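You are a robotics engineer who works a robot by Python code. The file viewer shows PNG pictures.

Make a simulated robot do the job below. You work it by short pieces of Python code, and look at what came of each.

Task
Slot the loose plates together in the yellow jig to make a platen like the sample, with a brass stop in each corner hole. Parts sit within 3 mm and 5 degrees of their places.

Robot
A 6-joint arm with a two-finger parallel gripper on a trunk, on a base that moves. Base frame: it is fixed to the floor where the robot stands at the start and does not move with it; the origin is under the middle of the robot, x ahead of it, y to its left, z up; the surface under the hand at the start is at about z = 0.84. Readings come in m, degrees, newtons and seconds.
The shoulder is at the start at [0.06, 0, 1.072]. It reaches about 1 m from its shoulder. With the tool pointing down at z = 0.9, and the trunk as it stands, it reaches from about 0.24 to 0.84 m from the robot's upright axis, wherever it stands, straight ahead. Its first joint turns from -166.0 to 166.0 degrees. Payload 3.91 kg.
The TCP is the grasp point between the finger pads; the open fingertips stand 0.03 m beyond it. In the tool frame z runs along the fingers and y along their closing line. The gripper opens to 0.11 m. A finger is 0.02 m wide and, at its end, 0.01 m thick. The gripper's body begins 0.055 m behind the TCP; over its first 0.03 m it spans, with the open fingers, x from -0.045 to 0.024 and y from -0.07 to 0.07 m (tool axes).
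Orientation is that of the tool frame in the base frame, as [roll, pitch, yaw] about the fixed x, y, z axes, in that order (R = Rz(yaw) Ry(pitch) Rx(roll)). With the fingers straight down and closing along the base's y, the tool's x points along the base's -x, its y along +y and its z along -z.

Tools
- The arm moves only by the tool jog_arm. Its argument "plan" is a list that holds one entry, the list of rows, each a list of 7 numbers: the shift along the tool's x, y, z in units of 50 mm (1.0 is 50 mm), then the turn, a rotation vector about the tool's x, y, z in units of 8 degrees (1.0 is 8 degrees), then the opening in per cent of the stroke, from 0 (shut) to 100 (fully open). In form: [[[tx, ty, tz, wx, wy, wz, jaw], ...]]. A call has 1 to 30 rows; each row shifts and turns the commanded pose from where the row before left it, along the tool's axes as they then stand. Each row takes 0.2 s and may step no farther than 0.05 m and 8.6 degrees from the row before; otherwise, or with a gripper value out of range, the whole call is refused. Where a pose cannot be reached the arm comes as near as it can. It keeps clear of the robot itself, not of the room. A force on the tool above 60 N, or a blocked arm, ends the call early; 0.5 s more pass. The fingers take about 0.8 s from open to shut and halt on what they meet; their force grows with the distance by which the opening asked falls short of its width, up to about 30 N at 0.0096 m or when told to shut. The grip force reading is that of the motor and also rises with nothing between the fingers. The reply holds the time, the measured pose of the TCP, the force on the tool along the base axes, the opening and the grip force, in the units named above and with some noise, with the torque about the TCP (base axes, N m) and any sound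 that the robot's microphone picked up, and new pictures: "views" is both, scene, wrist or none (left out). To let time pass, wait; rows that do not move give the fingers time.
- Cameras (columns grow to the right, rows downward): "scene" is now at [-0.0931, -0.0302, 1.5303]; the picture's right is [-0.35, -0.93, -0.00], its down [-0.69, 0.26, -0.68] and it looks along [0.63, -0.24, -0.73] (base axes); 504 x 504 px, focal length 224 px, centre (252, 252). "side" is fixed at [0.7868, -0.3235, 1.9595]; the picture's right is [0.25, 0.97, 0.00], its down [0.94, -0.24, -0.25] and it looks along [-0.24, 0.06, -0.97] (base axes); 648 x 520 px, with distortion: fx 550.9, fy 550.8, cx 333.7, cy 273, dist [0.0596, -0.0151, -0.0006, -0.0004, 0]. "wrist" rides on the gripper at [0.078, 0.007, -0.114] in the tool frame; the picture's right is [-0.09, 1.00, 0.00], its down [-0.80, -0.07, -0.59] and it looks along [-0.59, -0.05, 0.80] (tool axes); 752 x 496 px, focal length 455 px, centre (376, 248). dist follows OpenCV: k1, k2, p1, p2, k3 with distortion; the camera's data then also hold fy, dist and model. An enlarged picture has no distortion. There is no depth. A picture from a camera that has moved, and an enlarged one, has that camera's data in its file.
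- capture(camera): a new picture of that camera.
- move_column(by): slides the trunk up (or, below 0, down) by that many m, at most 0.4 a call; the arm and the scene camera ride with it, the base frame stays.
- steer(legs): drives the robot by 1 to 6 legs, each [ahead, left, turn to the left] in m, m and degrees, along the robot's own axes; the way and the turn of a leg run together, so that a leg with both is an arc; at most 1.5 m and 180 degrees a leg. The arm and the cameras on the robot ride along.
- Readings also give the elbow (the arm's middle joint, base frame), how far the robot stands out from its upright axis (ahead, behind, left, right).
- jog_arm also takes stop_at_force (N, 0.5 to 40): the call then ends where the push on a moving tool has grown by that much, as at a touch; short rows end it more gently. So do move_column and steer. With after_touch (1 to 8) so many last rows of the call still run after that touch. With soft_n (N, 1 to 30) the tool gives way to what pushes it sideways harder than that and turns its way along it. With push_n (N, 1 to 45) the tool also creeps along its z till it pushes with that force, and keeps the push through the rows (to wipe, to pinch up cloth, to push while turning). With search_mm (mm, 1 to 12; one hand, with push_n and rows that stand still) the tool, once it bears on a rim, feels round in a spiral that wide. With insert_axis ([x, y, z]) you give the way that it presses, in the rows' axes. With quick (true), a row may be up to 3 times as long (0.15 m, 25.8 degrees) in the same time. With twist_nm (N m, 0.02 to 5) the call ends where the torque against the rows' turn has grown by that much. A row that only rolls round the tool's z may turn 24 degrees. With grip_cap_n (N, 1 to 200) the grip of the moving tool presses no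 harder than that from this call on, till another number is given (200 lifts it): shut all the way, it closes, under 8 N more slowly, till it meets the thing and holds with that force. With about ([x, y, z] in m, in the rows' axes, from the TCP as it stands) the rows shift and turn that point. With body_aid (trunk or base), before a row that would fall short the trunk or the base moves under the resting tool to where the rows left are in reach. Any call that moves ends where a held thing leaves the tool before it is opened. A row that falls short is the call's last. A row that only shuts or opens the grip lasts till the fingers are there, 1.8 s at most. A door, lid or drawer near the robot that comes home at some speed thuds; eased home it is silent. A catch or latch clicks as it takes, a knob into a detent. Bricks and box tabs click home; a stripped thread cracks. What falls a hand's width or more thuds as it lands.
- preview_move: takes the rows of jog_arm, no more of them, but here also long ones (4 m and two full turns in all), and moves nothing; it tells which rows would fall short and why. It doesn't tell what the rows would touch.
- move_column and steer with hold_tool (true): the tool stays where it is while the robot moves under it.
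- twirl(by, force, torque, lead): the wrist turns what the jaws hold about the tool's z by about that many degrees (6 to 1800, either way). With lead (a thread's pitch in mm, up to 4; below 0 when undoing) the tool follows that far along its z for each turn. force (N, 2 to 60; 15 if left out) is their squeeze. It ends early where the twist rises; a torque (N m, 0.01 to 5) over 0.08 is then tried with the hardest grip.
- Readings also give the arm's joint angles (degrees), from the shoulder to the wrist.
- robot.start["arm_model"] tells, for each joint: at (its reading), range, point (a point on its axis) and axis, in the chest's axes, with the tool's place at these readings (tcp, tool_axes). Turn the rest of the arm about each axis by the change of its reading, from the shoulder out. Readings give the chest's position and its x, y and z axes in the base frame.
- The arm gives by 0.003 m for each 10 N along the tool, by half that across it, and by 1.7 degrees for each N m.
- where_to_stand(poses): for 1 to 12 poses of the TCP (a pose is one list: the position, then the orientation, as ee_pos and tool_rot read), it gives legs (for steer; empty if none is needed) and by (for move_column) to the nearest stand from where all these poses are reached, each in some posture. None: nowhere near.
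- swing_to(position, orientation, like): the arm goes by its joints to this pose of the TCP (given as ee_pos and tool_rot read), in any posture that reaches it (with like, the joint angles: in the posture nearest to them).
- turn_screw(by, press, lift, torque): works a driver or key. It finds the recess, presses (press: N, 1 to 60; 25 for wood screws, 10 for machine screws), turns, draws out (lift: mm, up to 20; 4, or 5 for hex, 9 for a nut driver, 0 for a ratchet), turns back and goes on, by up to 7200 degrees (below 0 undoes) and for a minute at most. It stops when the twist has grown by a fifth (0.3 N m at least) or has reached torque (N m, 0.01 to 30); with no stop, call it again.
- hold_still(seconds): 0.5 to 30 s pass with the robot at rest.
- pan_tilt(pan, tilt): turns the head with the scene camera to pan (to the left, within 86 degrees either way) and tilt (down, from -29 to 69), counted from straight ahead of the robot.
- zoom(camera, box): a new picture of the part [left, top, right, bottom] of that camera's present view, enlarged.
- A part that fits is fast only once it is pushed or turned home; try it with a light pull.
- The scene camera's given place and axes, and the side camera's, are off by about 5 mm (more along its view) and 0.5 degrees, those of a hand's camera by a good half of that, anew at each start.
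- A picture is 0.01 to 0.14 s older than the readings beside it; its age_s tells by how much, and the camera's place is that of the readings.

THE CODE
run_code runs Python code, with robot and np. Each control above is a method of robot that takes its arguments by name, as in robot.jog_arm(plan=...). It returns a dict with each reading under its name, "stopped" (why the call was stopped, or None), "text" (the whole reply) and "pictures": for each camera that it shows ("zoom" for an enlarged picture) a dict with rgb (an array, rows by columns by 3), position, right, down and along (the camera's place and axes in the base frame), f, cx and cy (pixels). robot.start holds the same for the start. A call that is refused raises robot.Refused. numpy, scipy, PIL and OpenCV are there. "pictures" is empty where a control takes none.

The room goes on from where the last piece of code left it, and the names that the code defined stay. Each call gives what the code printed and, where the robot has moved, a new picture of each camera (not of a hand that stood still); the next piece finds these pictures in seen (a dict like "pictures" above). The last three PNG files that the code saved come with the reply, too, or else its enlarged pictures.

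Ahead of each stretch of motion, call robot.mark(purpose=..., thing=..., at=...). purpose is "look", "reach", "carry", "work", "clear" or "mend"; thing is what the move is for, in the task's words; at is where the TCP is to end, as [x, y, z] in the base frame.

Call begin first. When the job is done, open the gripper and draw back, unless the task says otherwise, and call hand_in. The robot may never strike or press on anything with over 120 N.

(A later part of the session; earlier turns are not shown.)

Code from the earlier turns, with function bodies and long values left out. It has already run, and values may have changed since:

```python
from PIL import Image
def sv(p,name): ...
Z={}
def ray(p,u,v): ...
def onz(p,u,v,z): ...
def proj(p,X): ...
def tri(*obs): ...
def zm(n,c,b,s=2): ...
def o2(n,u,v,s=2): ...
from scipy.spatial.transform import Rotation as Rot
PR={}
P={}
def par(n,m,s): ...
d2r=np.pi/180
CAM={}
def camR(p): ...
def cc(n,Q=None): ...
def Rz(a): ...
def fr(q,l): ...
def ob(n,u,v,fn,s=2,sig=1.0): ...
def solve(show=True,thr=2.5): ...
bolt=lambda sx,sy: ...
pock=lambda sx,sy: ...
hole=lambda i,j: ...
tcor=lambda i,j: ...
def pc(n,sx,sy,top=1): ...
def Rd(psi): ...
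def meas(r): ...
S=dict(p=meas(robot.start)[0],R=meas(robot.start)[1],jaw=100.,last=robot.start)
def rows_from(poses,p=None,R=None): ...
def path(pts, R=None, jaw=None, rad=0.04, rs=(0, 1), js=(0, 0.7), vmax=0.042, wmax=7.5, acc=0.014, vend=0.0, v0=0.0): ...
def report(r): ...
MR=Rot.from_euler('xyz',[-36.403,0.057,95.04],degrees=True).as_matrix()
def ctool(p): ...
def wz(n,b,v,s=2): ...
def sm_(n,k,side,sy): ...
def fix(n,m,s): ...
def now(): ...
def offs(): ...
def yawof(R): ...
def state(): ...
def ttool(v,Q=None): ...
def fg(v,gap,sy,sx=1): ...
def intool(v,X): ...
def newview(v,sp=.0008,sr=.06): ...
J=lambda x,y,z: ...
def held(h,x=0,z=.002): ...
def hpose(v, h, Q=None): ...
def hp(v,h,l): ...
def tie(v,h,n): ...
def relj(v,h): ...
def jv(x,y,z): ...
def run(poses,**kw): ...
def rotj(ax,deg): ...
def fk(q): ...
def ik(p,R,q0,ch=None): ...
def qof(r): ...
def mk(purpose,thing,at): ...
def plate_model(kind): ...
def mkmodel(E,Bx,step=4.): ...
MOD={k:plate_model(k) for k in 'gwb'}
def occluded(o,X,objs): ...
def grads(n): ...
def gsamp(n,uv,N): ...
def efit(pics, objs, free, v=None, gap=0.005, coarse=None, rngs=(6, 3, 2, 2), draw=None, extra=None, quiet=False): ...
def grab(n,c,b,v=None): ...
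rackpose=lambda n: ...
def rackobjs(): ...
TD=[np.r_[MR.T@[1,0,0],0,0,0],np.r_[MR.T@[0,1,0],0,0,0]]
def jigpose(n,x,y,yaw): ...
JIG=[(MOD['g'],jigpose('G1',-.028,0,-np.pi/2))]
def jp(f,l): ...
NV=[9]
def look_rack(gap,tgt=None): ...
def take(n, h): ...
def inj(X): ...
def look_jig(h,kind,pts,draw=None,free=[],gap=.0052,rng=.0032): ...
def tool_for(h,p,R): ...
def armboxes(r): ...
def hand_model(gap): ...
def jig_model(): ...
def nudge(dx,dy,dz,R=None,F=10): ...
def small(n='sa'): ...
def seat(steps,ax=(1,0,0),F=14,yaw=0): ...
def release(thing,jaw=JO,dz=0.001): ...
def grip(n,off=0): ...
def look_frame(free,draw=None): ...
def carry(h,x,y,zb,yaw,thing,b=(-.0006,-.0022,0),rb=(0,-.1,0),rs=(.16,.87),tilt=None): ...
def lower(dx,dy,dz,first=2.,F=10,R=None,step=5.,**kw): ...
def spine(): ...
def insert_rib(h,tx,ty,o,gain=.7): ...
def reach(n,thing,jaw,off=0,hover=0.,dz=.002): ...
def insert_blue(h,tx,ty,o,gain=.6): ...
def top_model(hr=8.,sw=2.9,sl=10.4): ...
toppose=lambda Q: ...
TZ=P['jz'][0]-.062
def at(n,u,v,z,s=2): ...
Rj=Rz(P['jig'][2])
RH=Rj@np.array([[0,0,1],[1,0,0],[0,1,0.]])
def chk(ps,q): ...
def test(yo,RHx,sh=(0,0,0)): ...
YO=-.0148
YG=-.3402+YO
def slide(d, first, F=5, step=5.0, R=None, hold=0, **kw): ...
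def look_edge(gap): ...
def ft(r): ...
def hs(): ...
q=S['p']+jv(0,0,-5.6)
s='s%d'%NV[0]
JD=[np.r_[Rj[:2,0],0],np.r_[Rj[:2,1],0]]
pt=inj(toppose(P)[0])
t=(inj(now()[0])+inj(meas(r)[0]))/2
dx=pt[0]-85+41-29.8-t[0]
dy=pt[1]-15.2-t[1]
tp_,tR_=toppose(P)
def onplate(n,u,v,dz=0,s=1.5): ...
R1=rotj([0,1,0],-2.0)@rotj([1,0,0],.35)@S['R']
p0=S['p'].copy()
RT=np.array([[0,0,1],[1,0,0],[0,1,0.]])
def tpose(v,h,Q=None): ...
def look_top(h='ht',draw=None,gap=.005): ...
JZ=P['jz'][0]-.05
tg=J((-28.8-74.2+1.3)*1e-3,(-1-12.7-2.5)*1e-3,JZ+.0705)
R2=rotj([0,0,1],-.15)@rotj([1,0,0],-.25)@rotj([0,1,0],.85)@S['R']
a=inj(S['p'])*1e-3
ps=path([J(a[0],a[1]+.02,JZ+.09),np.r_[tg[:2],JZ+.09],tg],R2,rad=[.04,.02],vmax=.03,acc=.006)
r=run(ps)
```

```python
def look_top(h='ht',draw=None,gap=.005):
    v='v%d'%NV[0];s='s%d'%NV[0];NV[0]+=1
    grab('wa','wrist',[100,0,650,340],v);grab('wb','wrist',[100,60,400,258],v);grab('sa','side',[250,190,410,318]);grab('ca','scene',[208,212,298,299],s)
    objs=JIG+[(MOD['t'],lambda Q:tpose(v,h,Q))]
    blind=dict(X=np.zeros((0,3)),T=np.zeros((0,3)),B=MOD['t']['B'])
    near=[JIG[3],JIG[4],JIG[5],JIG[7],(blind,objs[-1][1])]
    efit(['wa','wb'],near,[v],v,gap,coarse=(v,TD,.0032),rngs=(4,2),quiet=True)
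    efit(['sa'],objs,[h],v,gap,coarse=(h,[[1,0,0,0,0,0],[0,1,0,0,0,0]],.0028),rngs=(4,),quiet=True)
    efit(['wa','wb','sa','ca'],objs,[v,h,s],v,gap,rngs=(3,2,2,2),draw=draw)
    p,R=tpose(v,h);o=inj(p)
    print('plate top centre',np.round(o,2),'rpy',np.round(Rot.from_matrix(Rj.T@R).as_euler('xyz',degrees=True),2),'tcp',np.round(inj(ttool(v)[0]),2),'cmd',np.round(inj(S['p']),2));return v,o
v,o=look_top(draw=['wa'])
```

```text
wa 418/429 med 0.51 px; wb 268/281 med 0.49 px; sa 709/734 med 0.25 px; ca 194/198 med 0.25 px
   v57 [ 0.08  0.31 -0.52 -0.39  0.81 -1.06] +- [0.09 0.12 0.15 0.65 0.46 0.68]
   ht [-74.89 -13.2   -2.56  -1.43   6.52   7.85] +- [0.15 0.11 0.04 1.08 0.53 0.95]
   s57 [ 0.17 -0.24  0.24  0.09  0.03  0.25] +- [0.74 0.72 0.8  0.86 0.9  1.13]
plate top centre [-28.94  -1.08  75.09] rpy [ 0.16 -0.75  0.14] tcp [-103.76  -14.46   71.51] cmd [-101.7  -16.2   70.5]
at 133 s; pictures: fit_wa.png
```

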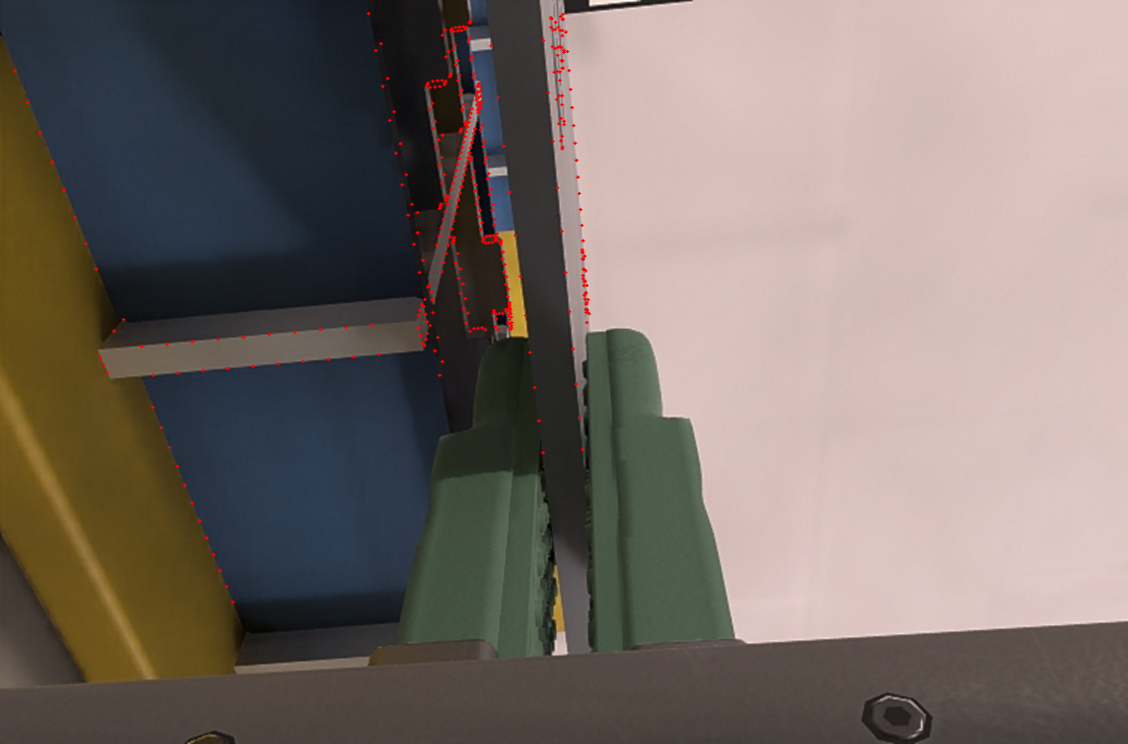

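```python
fix('ht',P['ht'],[.0003,.0003,.0001,.2*d2r,.3*d2r,.2*d2r])
r=lower(0,.3,12.2,first=3,F=10,step=4,R=rotj([0,0,1],-.12)@rotj([1,0,0],-.12)@rotj([0,1,0],.7)@S['R']);ft(r)
v,o=look_top()
assert not r['stopped']
r=lower(.8*(-28-o[0]),.8*(.3-o[1]),o[2]-59.5+2.2,first=.5,F=22,step=2,R=rotj([0,1,0],.4)@S['R'],hold=2);ft(r)
v,o=look_top();small('wa')
```

```text
t 134.3 pos [ 0.3749 -0.2432  0.9104] rot [89.7, -0.1, 79.6] err mm [-0.75  1.21  0.65] deg [0.15 0.13 0.13] F [-0.5, -0.5, -14.9] T [0.02, 1.19, -0.02] gap 0.0049 grip 30.1 stopped None
F jig [ -0.4   -0.58 -14.9 ] T jig [-0.19  1.17 -0.02]
wa 186/198 med 0.50 px; wb 128/132 med 0.49 px; sa 694/722 med 0.25 px; ca 285/286 med 0.25 px
   v58 [ 0.81  1.05  0.32 -0.29  0.16 -0.92] +- [0.13 0.15 0.15 0.95 0.82 0.81]
   ht [-74.77 -13.07  -2.6   -2.59   6.54   6.52] +- [0.15 0.11 0.04 1.07 0.52 1.13]
   s58 [0.22 0.   0.11 0.03 0.12 0.34] +- [0.73 0.71 0.74 0.82 0.86 1.  ]
plate top centre [-28.69  -0.52  61.61] rpy [-0.08  0.02  0.13] tcp [-103.43  -13.76   59.06] cmd [-101.7  -15.9   58.3]
t 135.5 pos [ 0.3741 -0.2409  0.9071] rot [88.7, -0.1, 79.7] err mm [-2.22  2.97  1.66] deg [-0.1  -1.25  0.23] F [1.1, 1.8, -4.2] T [-0.07, 0.41, 0.05] gap 0.0048 grip 30.0 stopped None
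  > mean force: [1.08, 0.89, -5.49]
F jig [ 0.9   1.07 -5.49] T jig [-0.14  0.39  0.05]
wa 158/160 med 0.49 px; wb 99/102 med 0.51 px; sa 703/722 med 0.25 px; ca 299/299 med 0.25 px
   v59 [ 0.3   1.25 -0.89 -0.25 -0.29 -1.05] +- [0.15 0.15 0.19 0.96 0.85 0.85]
   ht [-74.63 -13.19  -2.59  -1.6    1.92   6.14] +- [0.18 0.12 0.04 1.1  0.54 1.14]
   s59 [ 0.21  0.05 -0.01  0.23  0.2  -0.  ] +- [0.73 0.71 0.74 0.82 0.85 1.  ]
plate top centre [-29.08   0.68  59.75] rpy [-0.   -1.15  0.16] tcp [-103.61  -12.71   55.65] cmd [-101.14  -15.24   53.99]
at 136 s; pictures: scene, wrist, side, view.png
```

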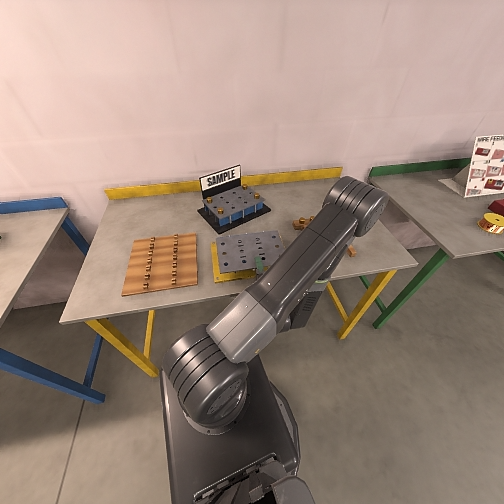

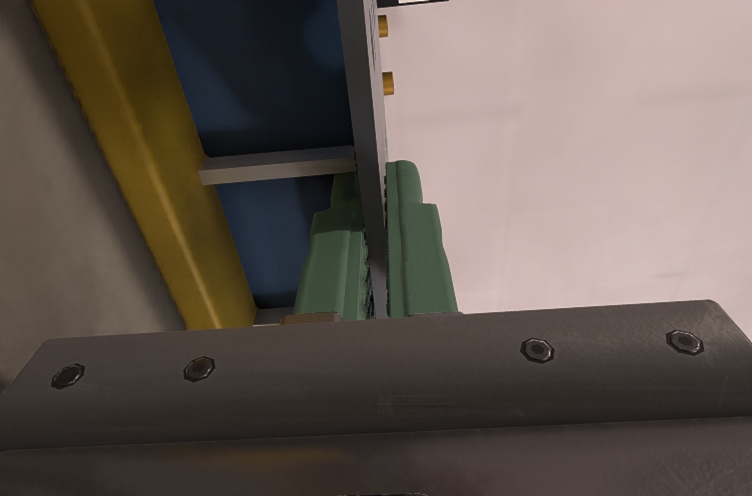

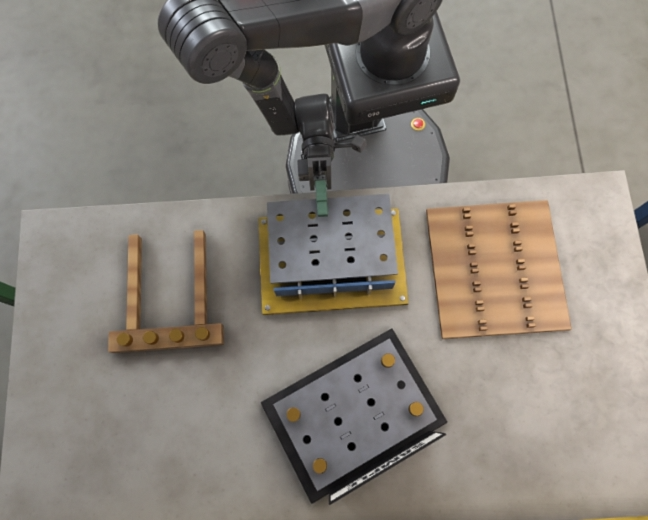

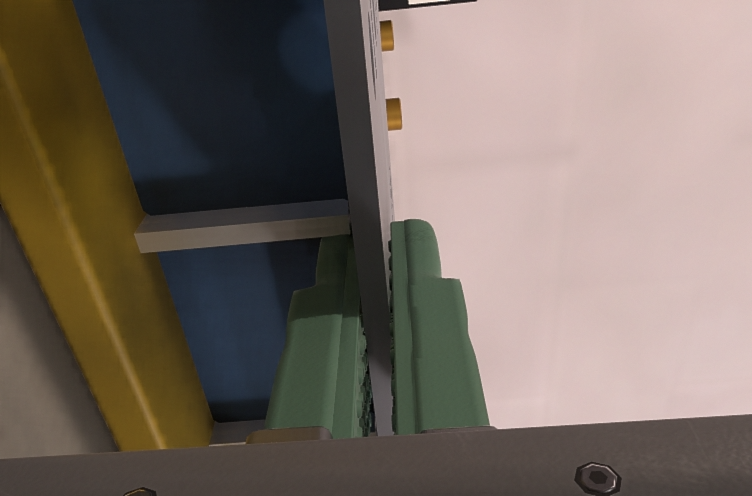

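```python
Rl=S['R'].copy();a=S['p']+jv(1.3,-.3,1.6);b=a+jv(0,0,.9)
r=run([(a,rotj([0,1,0],.7)@Rl,0),(a,rotj([0,1,0],.7)@Rl,0),(b,rotj([0,1,0],.4)@Rl,13/1.1),(b,rotj([0,1,0],.4)@Rl,13/1.1)]);ft(r);hs()
par('tj',[-.028,0,.0045,0,0,0],[.03,.005,.003,2*d2r,3*d2r,2*d2r])
tjpose=lambda Q:(fr(Q['jig'],[0,0,Q['jz'][0]+.005]+Q['tj'][:3]),Rz(Q['jig'][2])@Rot.from_rotvec(Q['tj'][3:]).as_matrix())
def look_free(gap=.013,draw=None,wrist=True,rng=.0028):
    v='v%d'%NV[0];s='s%d'%NV[0];NV[0]+=1
    grab('wa','wrist',[100,0,650,340],v);grab('wb','wrist',[100,0,420,220],v);grab('sa','side',[250,190,410,318]);grab('ca','scene',[208,212,298,299],s)
    objs=JIG+[(MOD['t'],tjpose)]
    blind=dict(X=np.zeros((0,3)),T=np.zeros((0,3)),B=MOD['t']['B'])
    efit(['wa','wb'],[JIG[3],JIG[4],JIG[5],JIG[7],(blind,tjpose)],[v],v,gap,coarse=(v,TD,.0032),rngs=(4,2),quiet=True)
    efit(['sa'],objs,['tj'],v,gap,coarse=('tj',[[1,0,0,0,0,0],[0,1,0,0,0,0]],rng),rngs=(4,),quiet=True)
    efit(['wa','wb','sa','ca'],objs,[v,'tj',s],v,gap,rngs=(5,3,2,2),draw=draw)
    p,R=tjpose(P);o=inj(p);t=inj(ttool(v)[0])
    print('plate top centre',np.round(o,2),'rpy',np.round(Rot.from_matrix(Rj.T@R).as_euler('xyz',degrees=True),2),'tcp',np.round(t,2),np.round(Rj.T@Rot.from_matrix(ttool(v)[1]@RH.T).as_rotvec()/d2r,2),'cmd',np.round(inj(S['p']),2));return v,o,t
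mk('reach','top plate',J(-.131,-.0135,JZ+.057))
r=run(path([S['p']+jv(-29,-.8,.3)],Rl,vmax=.012,acc=.006));ft(r)
v,o,t=look_free(draw=['wa'])
```

```text
t 137.5 pos [ 0.3762 -0.2417  0.9085] rot [90.4, 0.0, 79.5] err mm [-1.34  2.69  0.56] deg [0.03 0.04 0.03] F [-0.2, -0.8, -0.4] T [0.02, -0.01, -0.02] gap 0.013 grip 0.2 stopped None
F jig [-0.05 -0.82 -0.4 ] T jig [ 0.02 -0.01 -0.02]
hand [-100.5  -12.4   56.1] [ 0.06  0.49 -0.29] cmd [-99.8 -15.5  56.5]
t 138.8 pos [ 0.3489 -0.2368  0.9075] rot [89.8, 0.0, 79.5] err mm [ 0.03  3.21 -0.74] deg [-0.   -0.15  0.03] F [0.1, 0.1, -0.8] T [-0.01, -0.02, -0.02] gap 0.013 grip 0.1 stopped None
F jig [ 0.08  0.12 -0.8 ] T jig [-0.01 -0.02 -0.02]
wa 356/501 med 0.29 px; wb 237/367 med 0.32 px; sa 689/722 med 0.26 px; ca 398/399 med 0.26 px
   v60 [-0.17  1.43 -0.35 -0.21  1.66 -0.83] +- [0.15 0.18 0.2  0.99 0.76 0.72]
   tj [-28.34   0.75   5.59   2.5   10.     3.52] +- [0.05 0.06 0.05 0.85 0.88 0.66]
   s60 [-0.08 -1.4   1.1  -0.98  0.22  0.9 ] +- [0.72 0.71 0.65 0.82 0.84 0.92]
plate top centre [-28.34   0.75  60.59] rpy [0.14 0.57 0.2 ] tcp [-130.59  -12.01   56.38] [-0.06 -0.   -0.45] cmd [-128.84  -16.34   56.79]
at 139 s; pictures: scene, wrist, side, fit_wa.png
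```

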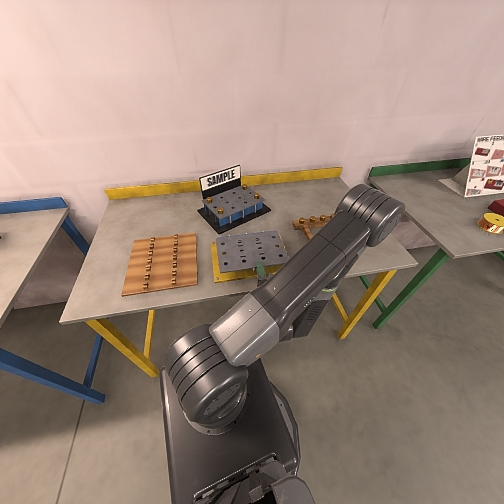

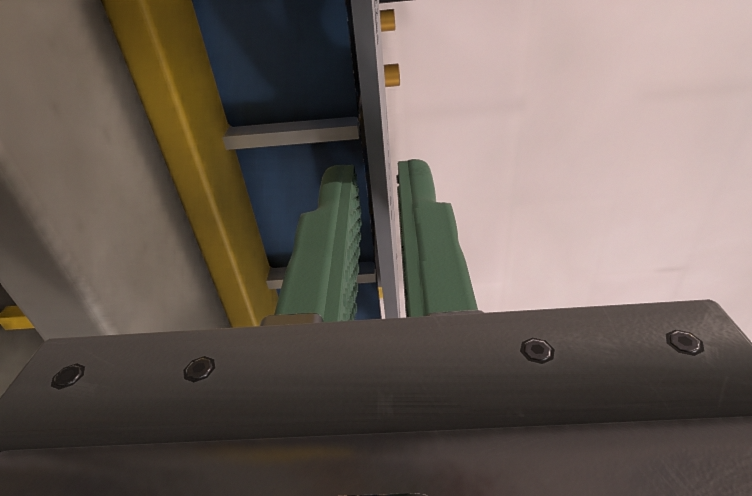

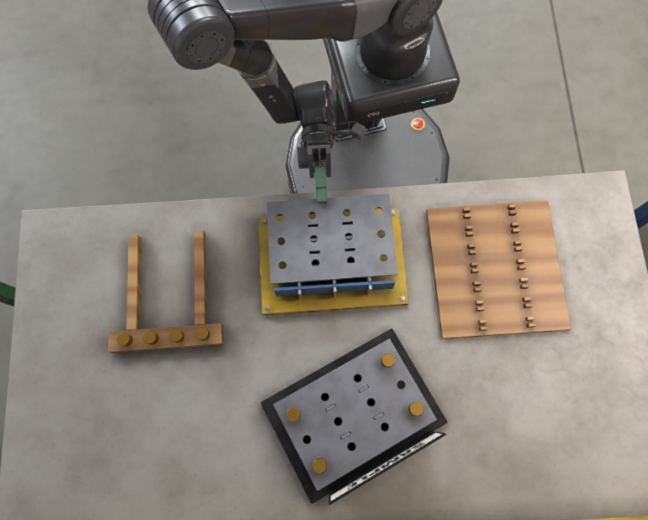

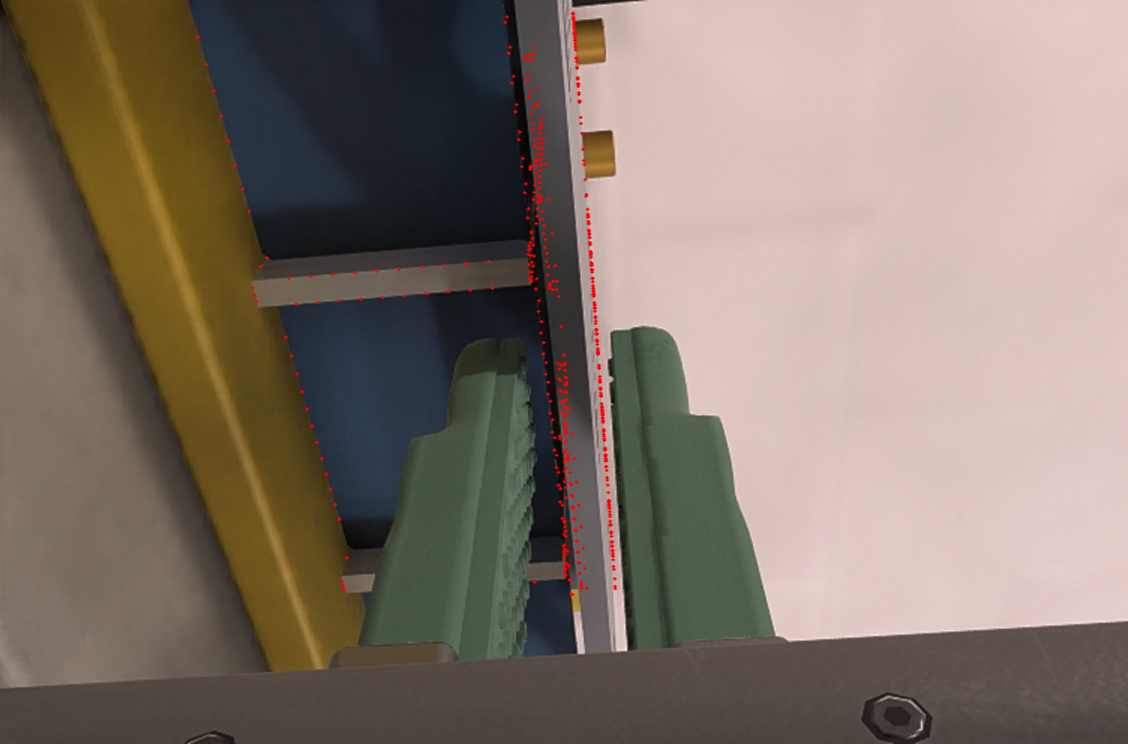

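```python
def look_free(gap=.013,draw=None,rng=.0028):
    v='v%d'%NV[0];s='s%d'%NV[0];NV[0]+=1
    grab('wa','wrist',[100,0,650,340],v);grab('wb','wrist',[100,0,420,220],v);grab('sa','side',[250,190,410,318]);grab('ca','scene',[208,212,298,299],s)
    objs=JIG+[(MOD['t'],tjpose)]
    blind=dict(X=np.zeros((0,3)),T=np.zeros((0,3)),B=np.array([[(-85,-125,-9),(85,125,2)]])*1e-3)
    efit(['wa','wb'],[JIG[3],JIG[4],JIG[5],JIG[7],(blind,tjpose)],[v],v,gap,coarse=(v,TD,.0032),rngs=(4,2,2),quiet=True)
    efit(['sa'],objs,['tj'],v,gap,coarse=('tj',[[1,0,0,0,0,0],[0,1,0,0,0,0]],rng),rngs=(4,),quiet=True)
    efit(['sa','ca'],objs,['tj',s],v,gap,rngs=(4,3,2,2),draw=draw)
    p,R=tjpose(P);o=inj(p);t=inj(ttool(v)[0])
    print('plate top centre',np.round(o,2),'rpy',np.round(Rot.from_matrix(Rj.T@R).as_euler('xyz',degrees=True),2),'tcp',np.round(t,2),np.round(Rj.T@Rot.from_matrix(ttool(v)[1]@RH.T).as_rotvec()/d2r,2),'cmd',np.round(inj(S['p']),2));return v,o,t
par('tj',[-.0285,.0007,.0047,0,0,.003],[.01,.005,.0003,.1*d2r,.1*d2r,2*d2r])
v,o,t=look_free()
depth=t[0]+29.9-(o[0]-85);print('depth',depth)
a=S['p']+jv(11.6-depth,-.8,58.3-t[2])
r=run([(a,S['R'],S['jaw']),(a,S['R'],0)]);ft(r)
fix('tj',P['tj'],[.01,.005,.0006,.2*d2r,.4*d2r,2*d2r])
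v,o,t=look_free(.005)
mk('work','top plate',J(-.104,-.0135,JZ+.0525))
r=slide([-3.2-o[0],.38-o[1],0],[0,0,0],F=16,step=4.5);ft(r)
P['tj'][0]=-.0035;fix('tj',P['tj'],PR['tj'][1])
if not r['stopped']: v,o,t=look_free(.005,draw=['sa'])
```

```text
sa 690/722 med 0.25 px; ca 393/395 med 0.25 px
   tj [-28.51   0.78   4.91   0.09   1.64   3.39] +- [0.06 0.06 0.13 1.21 1.18 0.66]
   s61 [ 0.07 -0.18  0.35  0.07  0.13 -0.03] +- [0.72 0.72 0.62 0.81 0.84 0.93]
plate top centre [-28.51   0.78  59.91] rpy [0.01 0.09 0.19] tcp [-130.03  -12.26   56.21] [ 0.01  0.05 -0.45] cmd [-128.84  -16.34   56.79]
depth 13.37462287566808
t 139.7 pos [ 0.3455 -0.2366  0.9096] rot [89.9, 0.0, 79.5] err mm [-1.48  3.88 -0.73] deg [ 0.01 -0.05  0.03] F [-1.1, 0.3, -0.1] T [0.0, 0.05, -0.01] gap 0.0049 grip 29.5 stopped None
F jig [-1.14  0.1  -0.1 ] T jig [-0.01  0.05 -0.01]
sa 684/722 med 0.25 px; ca 396/396 med 0.24 px
   tj [-28.4    0.79   4.98  -0.23   3.68   3.48] +- [0.06 0.06 0.14 1.53 1.57 0.67]
   s62 [ 0.07 -0.38  0.56 -0.18  0.2  -0.2 ] +- [0.72 0.73 0.63 0.83 0.84 0.98]
plate top centre [-28.4    0.79  59.98] rpy [-0.01  0.21  0.2 ] tcp [-131.45  -13.69   56.9 ] [ 0.02  0.14 -0.32] cmd [-130.62  -17.14   58.88]
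t 141.3 pos [ 0.3704 -0.2417  0.9092] rot [90.2, 0.0, 79.4] err mm [-1.3   3.68 -1.13] deg [ 0.07  0.24 -0.07] F [-2.9, -0.7, 0.6] T [0.0, 0.11, -0.05] gap 0.0049 grip 29.8 stopped None
F jig [-2.73 -1.21  0.6 ] T jig [-0.02  0.11 -0.05]
sa 507/542 med 0.26 px; ca 282/286 med 0.24 px
   tj [-4.64 -0.13  5.23 -0.38  1.75  4.81] +- [0.1  0.07 0.29 1.74 1.83 0.75]
   s63 [ 0.12 -0.23  0.16  0.09  0.04 -0.31] +- [0.74 0.74 0.8  0.9  0.88 1.14]
plate top centre [-4.64 -0.13 60.23] rpy [-0.02  0.1   0.28] tcp [-108.3   -14.71   57.02] [ 0.01  0.18 -0.38] cmd [-105.42  -17.55   58.88]
at 141 s; pictures: scene, wrist, side, fit_sa.png
```

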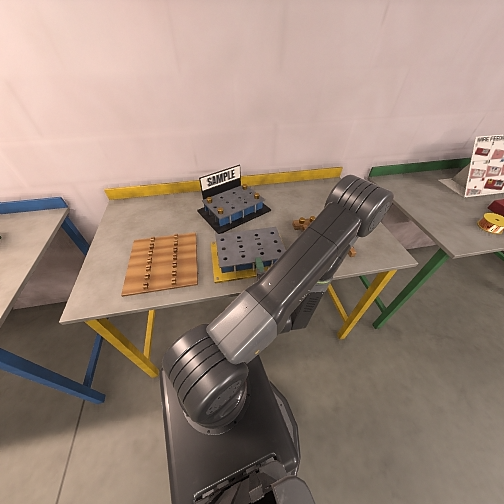

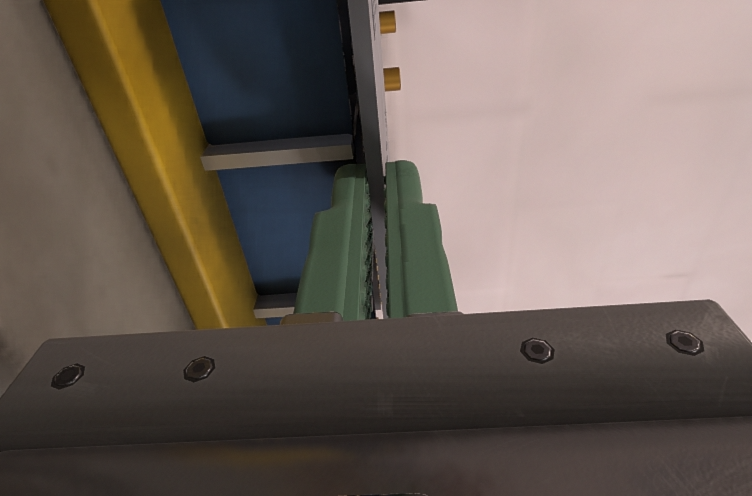

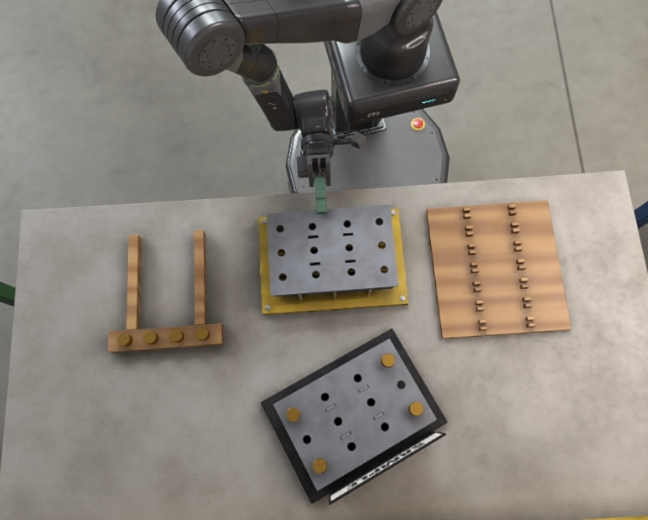

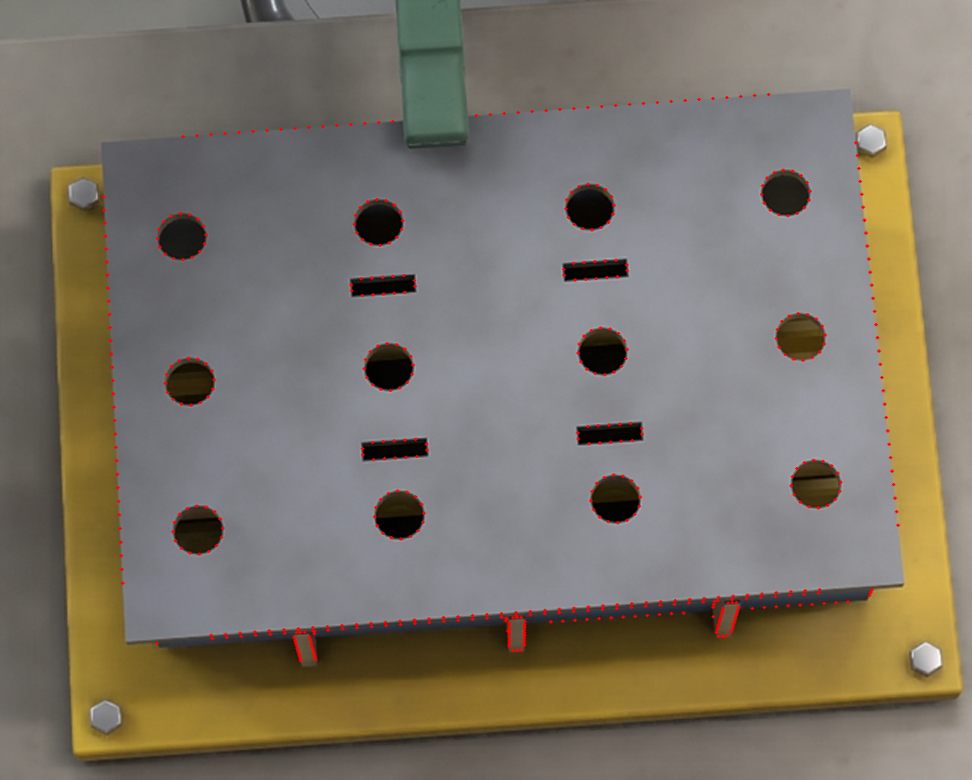

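```python
r=slide([5.8,1.1,-.6],[1.5,.8,0],F=9,step=1.,R=rotj([0,0,1],-.25)@S['R'],hold=2);ft(r);hs()
P['tj'][0]=-.0003;P['tj'][2]=.003;fix('tj',P['tj'],[.01,.005,.003,.5*d2r,2*d2r,2*d2r])
v,o,t=look_free(.005);Image.fromarray(Z['wa']['rgb']).save('view2.png');small()
```

```text
t 143.1 pos [ 0.3762 -0.2413  0.9079] rot [90.7, 0.0, 79.1] err mm [-1.4   4.03 -1.83] deg [ 0.16  0.73 -0.12] F [-4.1, -0.2, -1.8] T [0.04, 0.37, -0.08] gap 0.0049 grip 29.8 stopped None
  > mean force: [-2.83, 0.17, -2.49]
F jig [-2.81 -0.34 -2.49] T jig [-0.03  0.37 -0.08]
hand [-100.1  -13.    58. ] [ 0.01  0.84 -0.67] cmd [-99.6 -16.5  58.3]
sa 432/456 med 0.49 px; ca 273/279 med 0.25 px
   tj [ 2.38  0.66  2.07 -0.49 22.58 -0.38] +- [0.11 0.07 0.34 2.07 2.   0.79]
   s64 [ 0.16 -0.05 -0.12  0.3   0.14 -0.18] +- [0.74 0.75 0.83 0.91 0.87 1.2 ]
plate top centre [ 2.38  0.66 57.07] rpy [-0.03  1.29 -0.02] tcp [-101.36  -13.6    55.82] [ 0.    0.88 -0.68] cmd [-99.62 -16.45  58.28]
at 143 s; pictures: scene, wrist, side, view2.png, view.png
```

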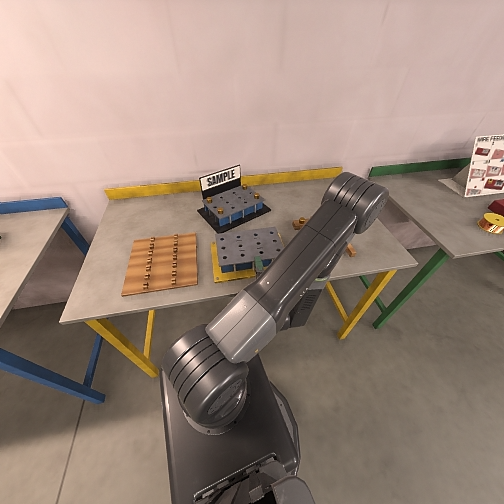

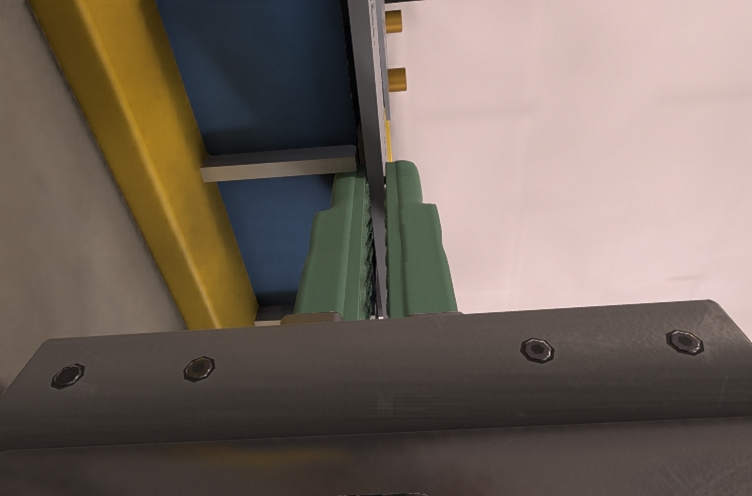

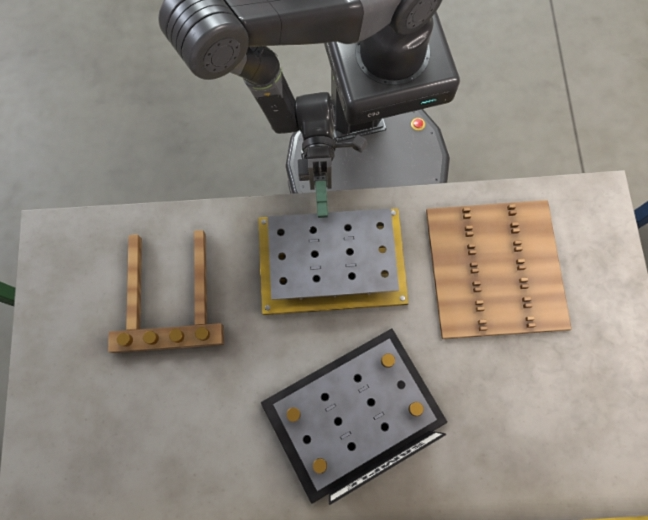

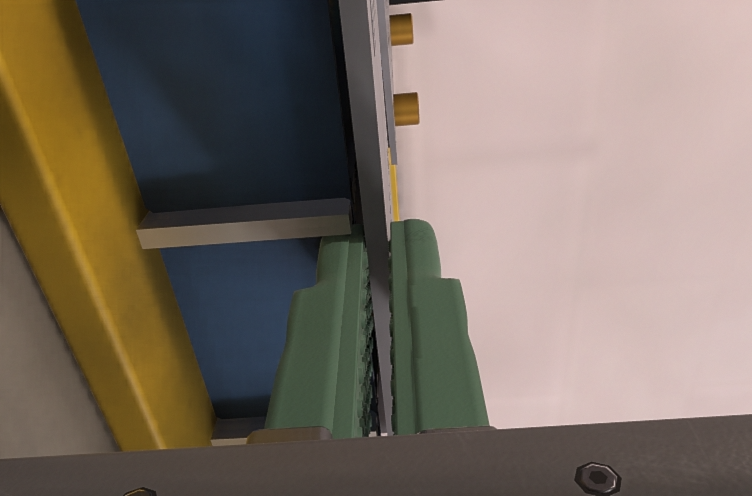

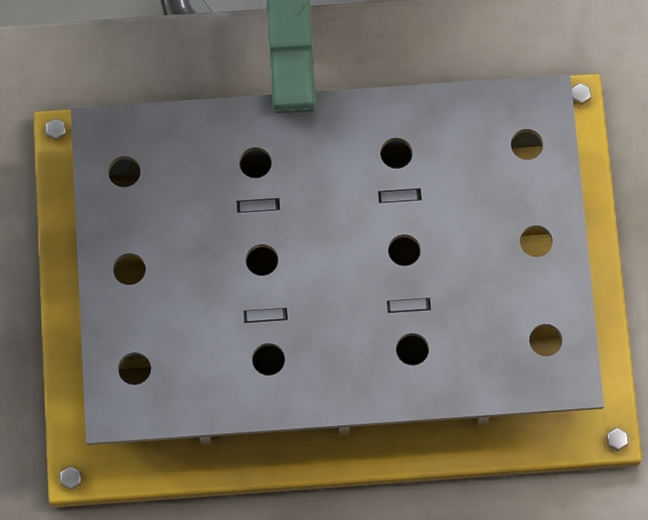

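```python
r=slide([-3.0,-.2,-5.2],[0,0,0],F=14,step=2.,hold=2);ft(r);hs()
P['tj'][:]=[0,.0005,0,0,0,0];fix('tj',P['tj'],[.01,.005,.002,.5*d2r,1*d2r,2*d2r])
v,o,t=look_free(.005);Image.fromarray(Z['wa']['rgb']).save('view2.png');small()
```

```text
t 144.5 pos [ 0.3742 -0.2408  0.9045] rot [90.0, 0.1, 79.1] err mm [-0.41  4.19 -0.03] deg [-0.07  0.06 -0.12] F [1.9, -2.1, 1.2] T [-0.06, 0.02, -0.12] gap 0.0049 grip 30.2 stopped None
  > mean force: [1.56, -1.73, 0.0]
F jig [ 1.84 -1.42  0.  ] T jig [-0.06  0.01 -0.12]
hand [-102.5  -12.1   53.2] [ 0.11  0.05 -0.76] cmd [-102.6  -16.7   53.1]
sa 442/471 med 0.48 px; ca 272/272 med 0.25 px
   tj [ 0.01  0.92  0.68 -1.43  1.51 -1.83] +- [0.14 0.07 0.45 2.09 2.   0.78]
   s65 [ 0.15 -0.27  0.11  0.4   0.13 -0.33] +- [0.74 0.75 0.83 0.94 0.87 1.22]
plate top centre [ 0.01  0.92 55.68] rpy [-0.08  0.09 -0.1 ] tcp [-103.47  -13.19   51.88] [ 0.08  0.07 -0.77] cmd [-102.62  -16.65   53.08]
at 145 s; pictures: scene, wrist, side, view2.png, view.png
```

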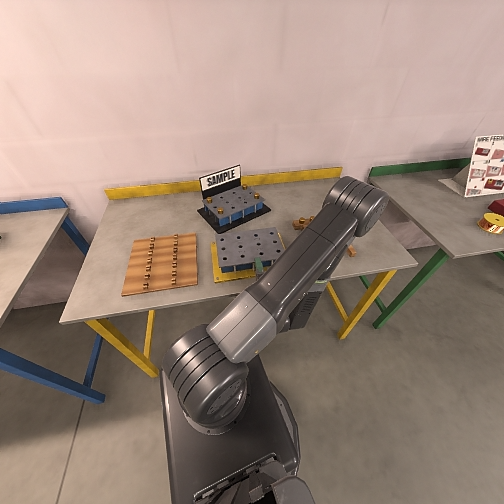

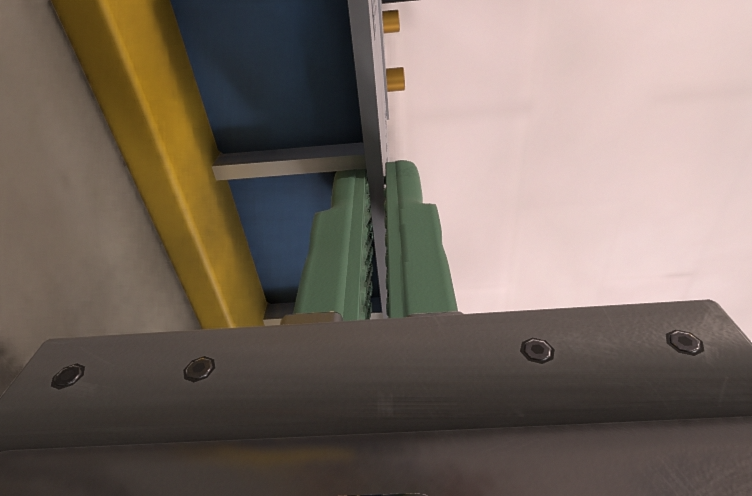

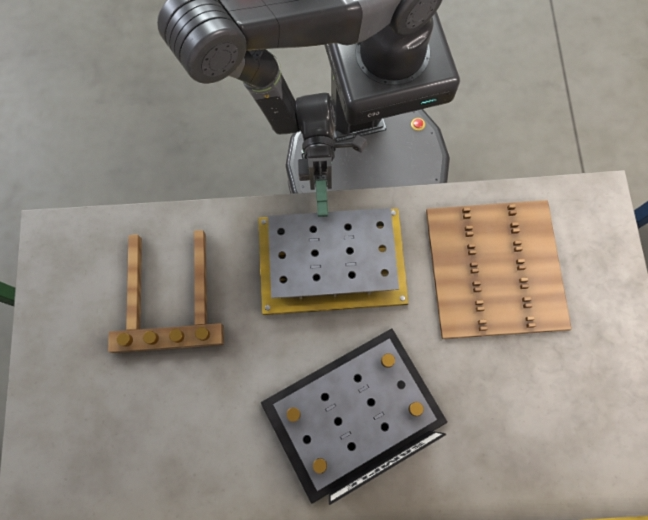

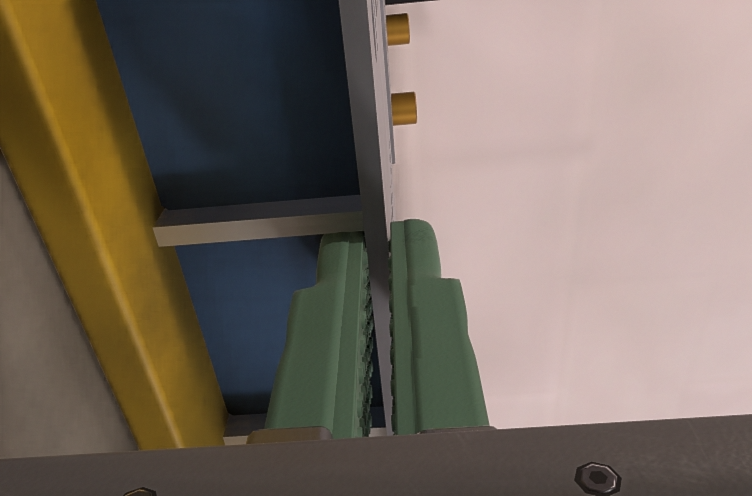

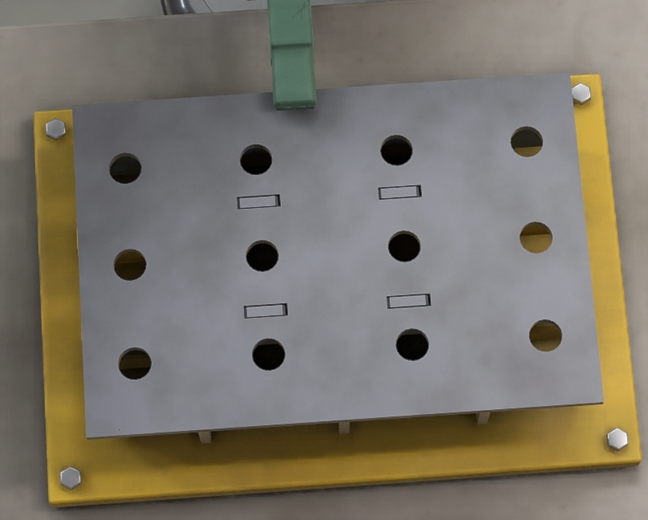

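```python
release('top plate',20/1.1,0)
RS=Rot.from_rotvec(np.array([.1,-.15,.1])*d2r).as_matrix()@Rd(P['jig'][2]-np.pi/2)
SY=[-265,-315,-365,-415]
BS=jv(1.2,-2.8,0)
g=J(.1403,SY[0]*1e-3,JZ+.045)
ps=path([S['p']+jv(-33,-4,0),J(-.125,-.13,1.0),np.r_[(g+BS)[:2],1.0],g+BS+[0,0,.03]],RS,jaw=40/1.1,rad=[.014,.06,.04],rs=(.13,.82),js=(.1,.6),acc=.012)
q=chk(ps,qof(S['last']))
print(robot.preview_move(plan=[rows_from(ps)])['text'])
```

```text
t 145.5 pos [ 0.3738 -0.2403  0.904 ] rot [90.0, 0.0, 79.1] err mm [-0.81  4.69 -0.53] deg [ 0.03  0.04 -0.12] F [-0.4, 0.1, -0.3] T [0.02, 0.02, 0.01] gap 0.0197 grip 0.1 stopped None
  > mean force: [0.29, -0.85, 0.15]
0 [-108.  -17.   53.] [ 71.  74. 116. 120.  95. -99.] dq 1.2
1 [-125.  -20.   53.] [  74.   74.  117.  117.   95. -100.] dq 3.3
2 [-134.  -38.   68.] [ 77.  71. 117. 114.  93. -97.] dq 3.9
3 [-131.  -67.   94.] [ 79.  63. 115. 112.  88. -88.] dq 8.4
4 [-128.  -93.  116.] [ 79.  53. 114. 110.  78. -78.] dq 10.5
5 [-121. -112.  131.] [ 78.  46. 111. 106.  68. -67.] dq 10.6
6 [-110. -129.  141.] [ 75.  40. 107. 100.  58. -56.] dq 11.6
7 [ -93. -144.  147.] [ 70.  37. 103.  92.  49. -42.] dq 13.1
8 [ -73. -157.  149.] [ 65.  35.  98.  81.  42. -27.] dq 15.1
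9 [ -53. -167.  149.] [ 59.  35.  93.  66.  37. -10.] dq 17.7
10 [ -32. -178.  149.] [55. 37. 89. 50. 35.  9.] dq 18.8
11 [ -11. -189.  149.] [51. 39. 83. 34. 38. 26.] dq 16.8
12 [   9. -200.  149.] [48. 42. 78. 22. 43. 39.] dq 12.8
13 [  30. -210.  149.] [46. 45. 70. 13. 51. 48.] dq 8.9
14 [  51. -221.  149.] [44. 50. 62.  6. 60. 54.] dq 9.4
15 [  78. -235.  149.] [42. 56. 51.  2. 71. 57.] dq 11.5
16 [ 113. -253.  148.] [42. 63. 37.  0. 80. 59.] dq 13.7
17 [ 139. -267.  126.] [41. 69. 28.  0. 83. 59.] dq 9.0
18 [ 141. -268.   98.] [41. 71. 28.  0. 81. 59.] dq 2.4
19 [ 141. -268.   81.] [41. 72. 29.  0. 79. 59.] dq 1.7
20 [ 141. -268.   75.] [41. 72. 29.  0. 79. 59.] dq 0.5
every row is in reach
at 146 s; pictures: scene, wrist, side
```

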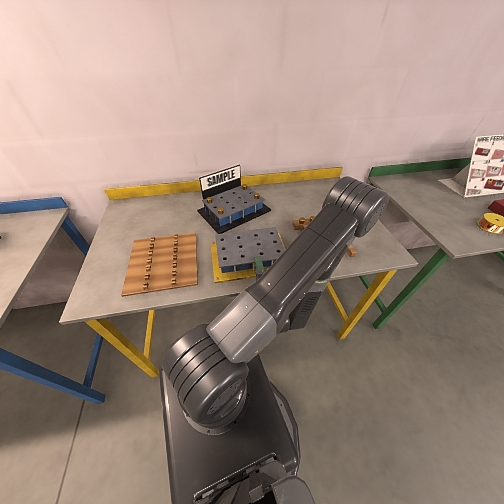

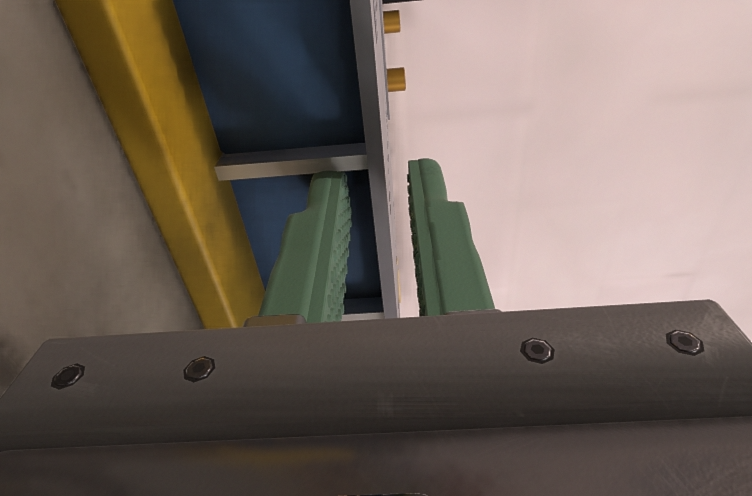

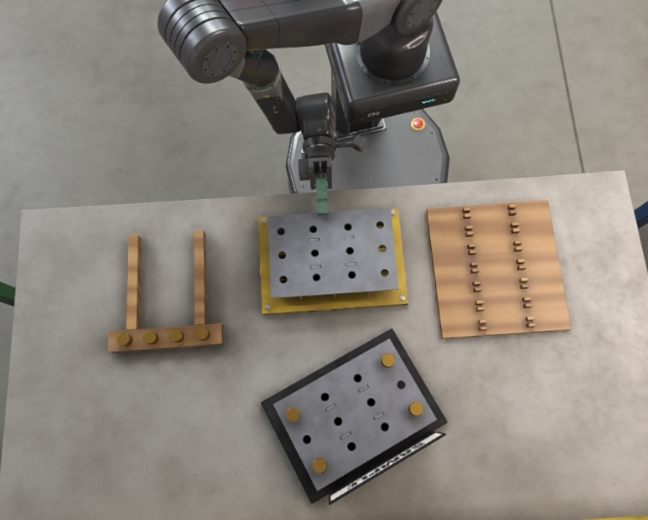

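```python
eul=list(Rot.from_matrix(RS).as_euler('xyz',degrees=True))
print(robot.where_to_stand(poses=[list(map(float,list(J(x,y,JZ+z))+eul)) for x,y,z in [(.14,-.415,.045),(.14,-.415,.15),(.05,.1,.09),(-.05,.1,.15)]])['text'])
ps=path([S['p']+jv(-33,-4,0),J(-.125,-.10,.985),J(.06,-.085,.985)],RS,jaw=40/1.1,rad=[.014,.05],rs=(.17,1),js=(.1,.6),acc=.012)
q=qof(S['last']);mx=0;low=[]
for p,R,j in ps:
    q2=ik(p,R,q);mx=max(mx,np.abs(q2-q).max());q=q2
    c=np.array([inj(p+R@np.array(l)*1e-3) for l in [(0,-35,30),(0,-60,-55),(0,-60,-115),(0,-50,-250)]]);low.append(min([z for x,y,z in c if x>-90]+[999]))
print(len(ps),mx,np.round(low),robot.preview_move(plan=[rows_from(ps)])['text'])
assert mx<30 and min(low[1:])>75
mk('reach','first brass stop',g)
r=run(ps);state();dp0,dR0=offs()
r=robot.steer(legs=[[-.036,-.197,0]]);print(r['text']);S['last']=r
```

```text
legs: [[0.075, -0.225, 0.0]]
by: 0.0
18 23.124935567220408 [ 18. 999. 999. 999. 999. 999. 999. 999.  87.  88.  89.  90.  92.  95.  99. 102. 103. 103.] every row is in reach
t 150.2 pos [ 0.5196 -0.3375  0.9833] rot [180.0, -0.2, 79.8] err mm [-2.85  3.72 -1.7 ] deg [ 0.1   0.11 -0.03] F [1.0, 0.3, 0.0] T [0.03, -0.02, -0.01] gap 0.0399 grip 0.0 stopped None
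cam-tcp [ 0.5214 -0.3361  0.9844] yaw -100.16 tilt [ 0.1  -0.15] cmd-cam [ 1.1  -5.17  0.58] [ 0.    0.   -0.01]
time: 152.2
ee_pos: [0.4859, -0.5349, 0.9845]
tool_rot: [179.9, -0.4, 80.2]
force: [0.1, -0.2, -0.6]
ft_torque: [0.02, -0.02, 0.0]
finger_gap: 0.0399
grip_force: 0.0
joint angles: [29.7, 45.7, 0.0, 73.0, 0.3, 61.1, 70.2]
elbow: [0.2602, -0.3333, 1.4079]
trunk travel left (down, up): [-0.487, 0.053]
robot x, y, heading: [-0.0381, -0.1999, 0.1]
stands out: [0.607, 0.28, 0.28, 0.387]
chest position: [-0.0343, -0.2019, 1.0722]
chest axes: [[1.0, 0.0035, -0.0012], [-0.0035, 1.0, 0.0012], [0.0012, -0.0012, 1.0]]
head pan, tilt: [-20.8, 47.2]
at 152 s; pictures: scene, wrist, side
```

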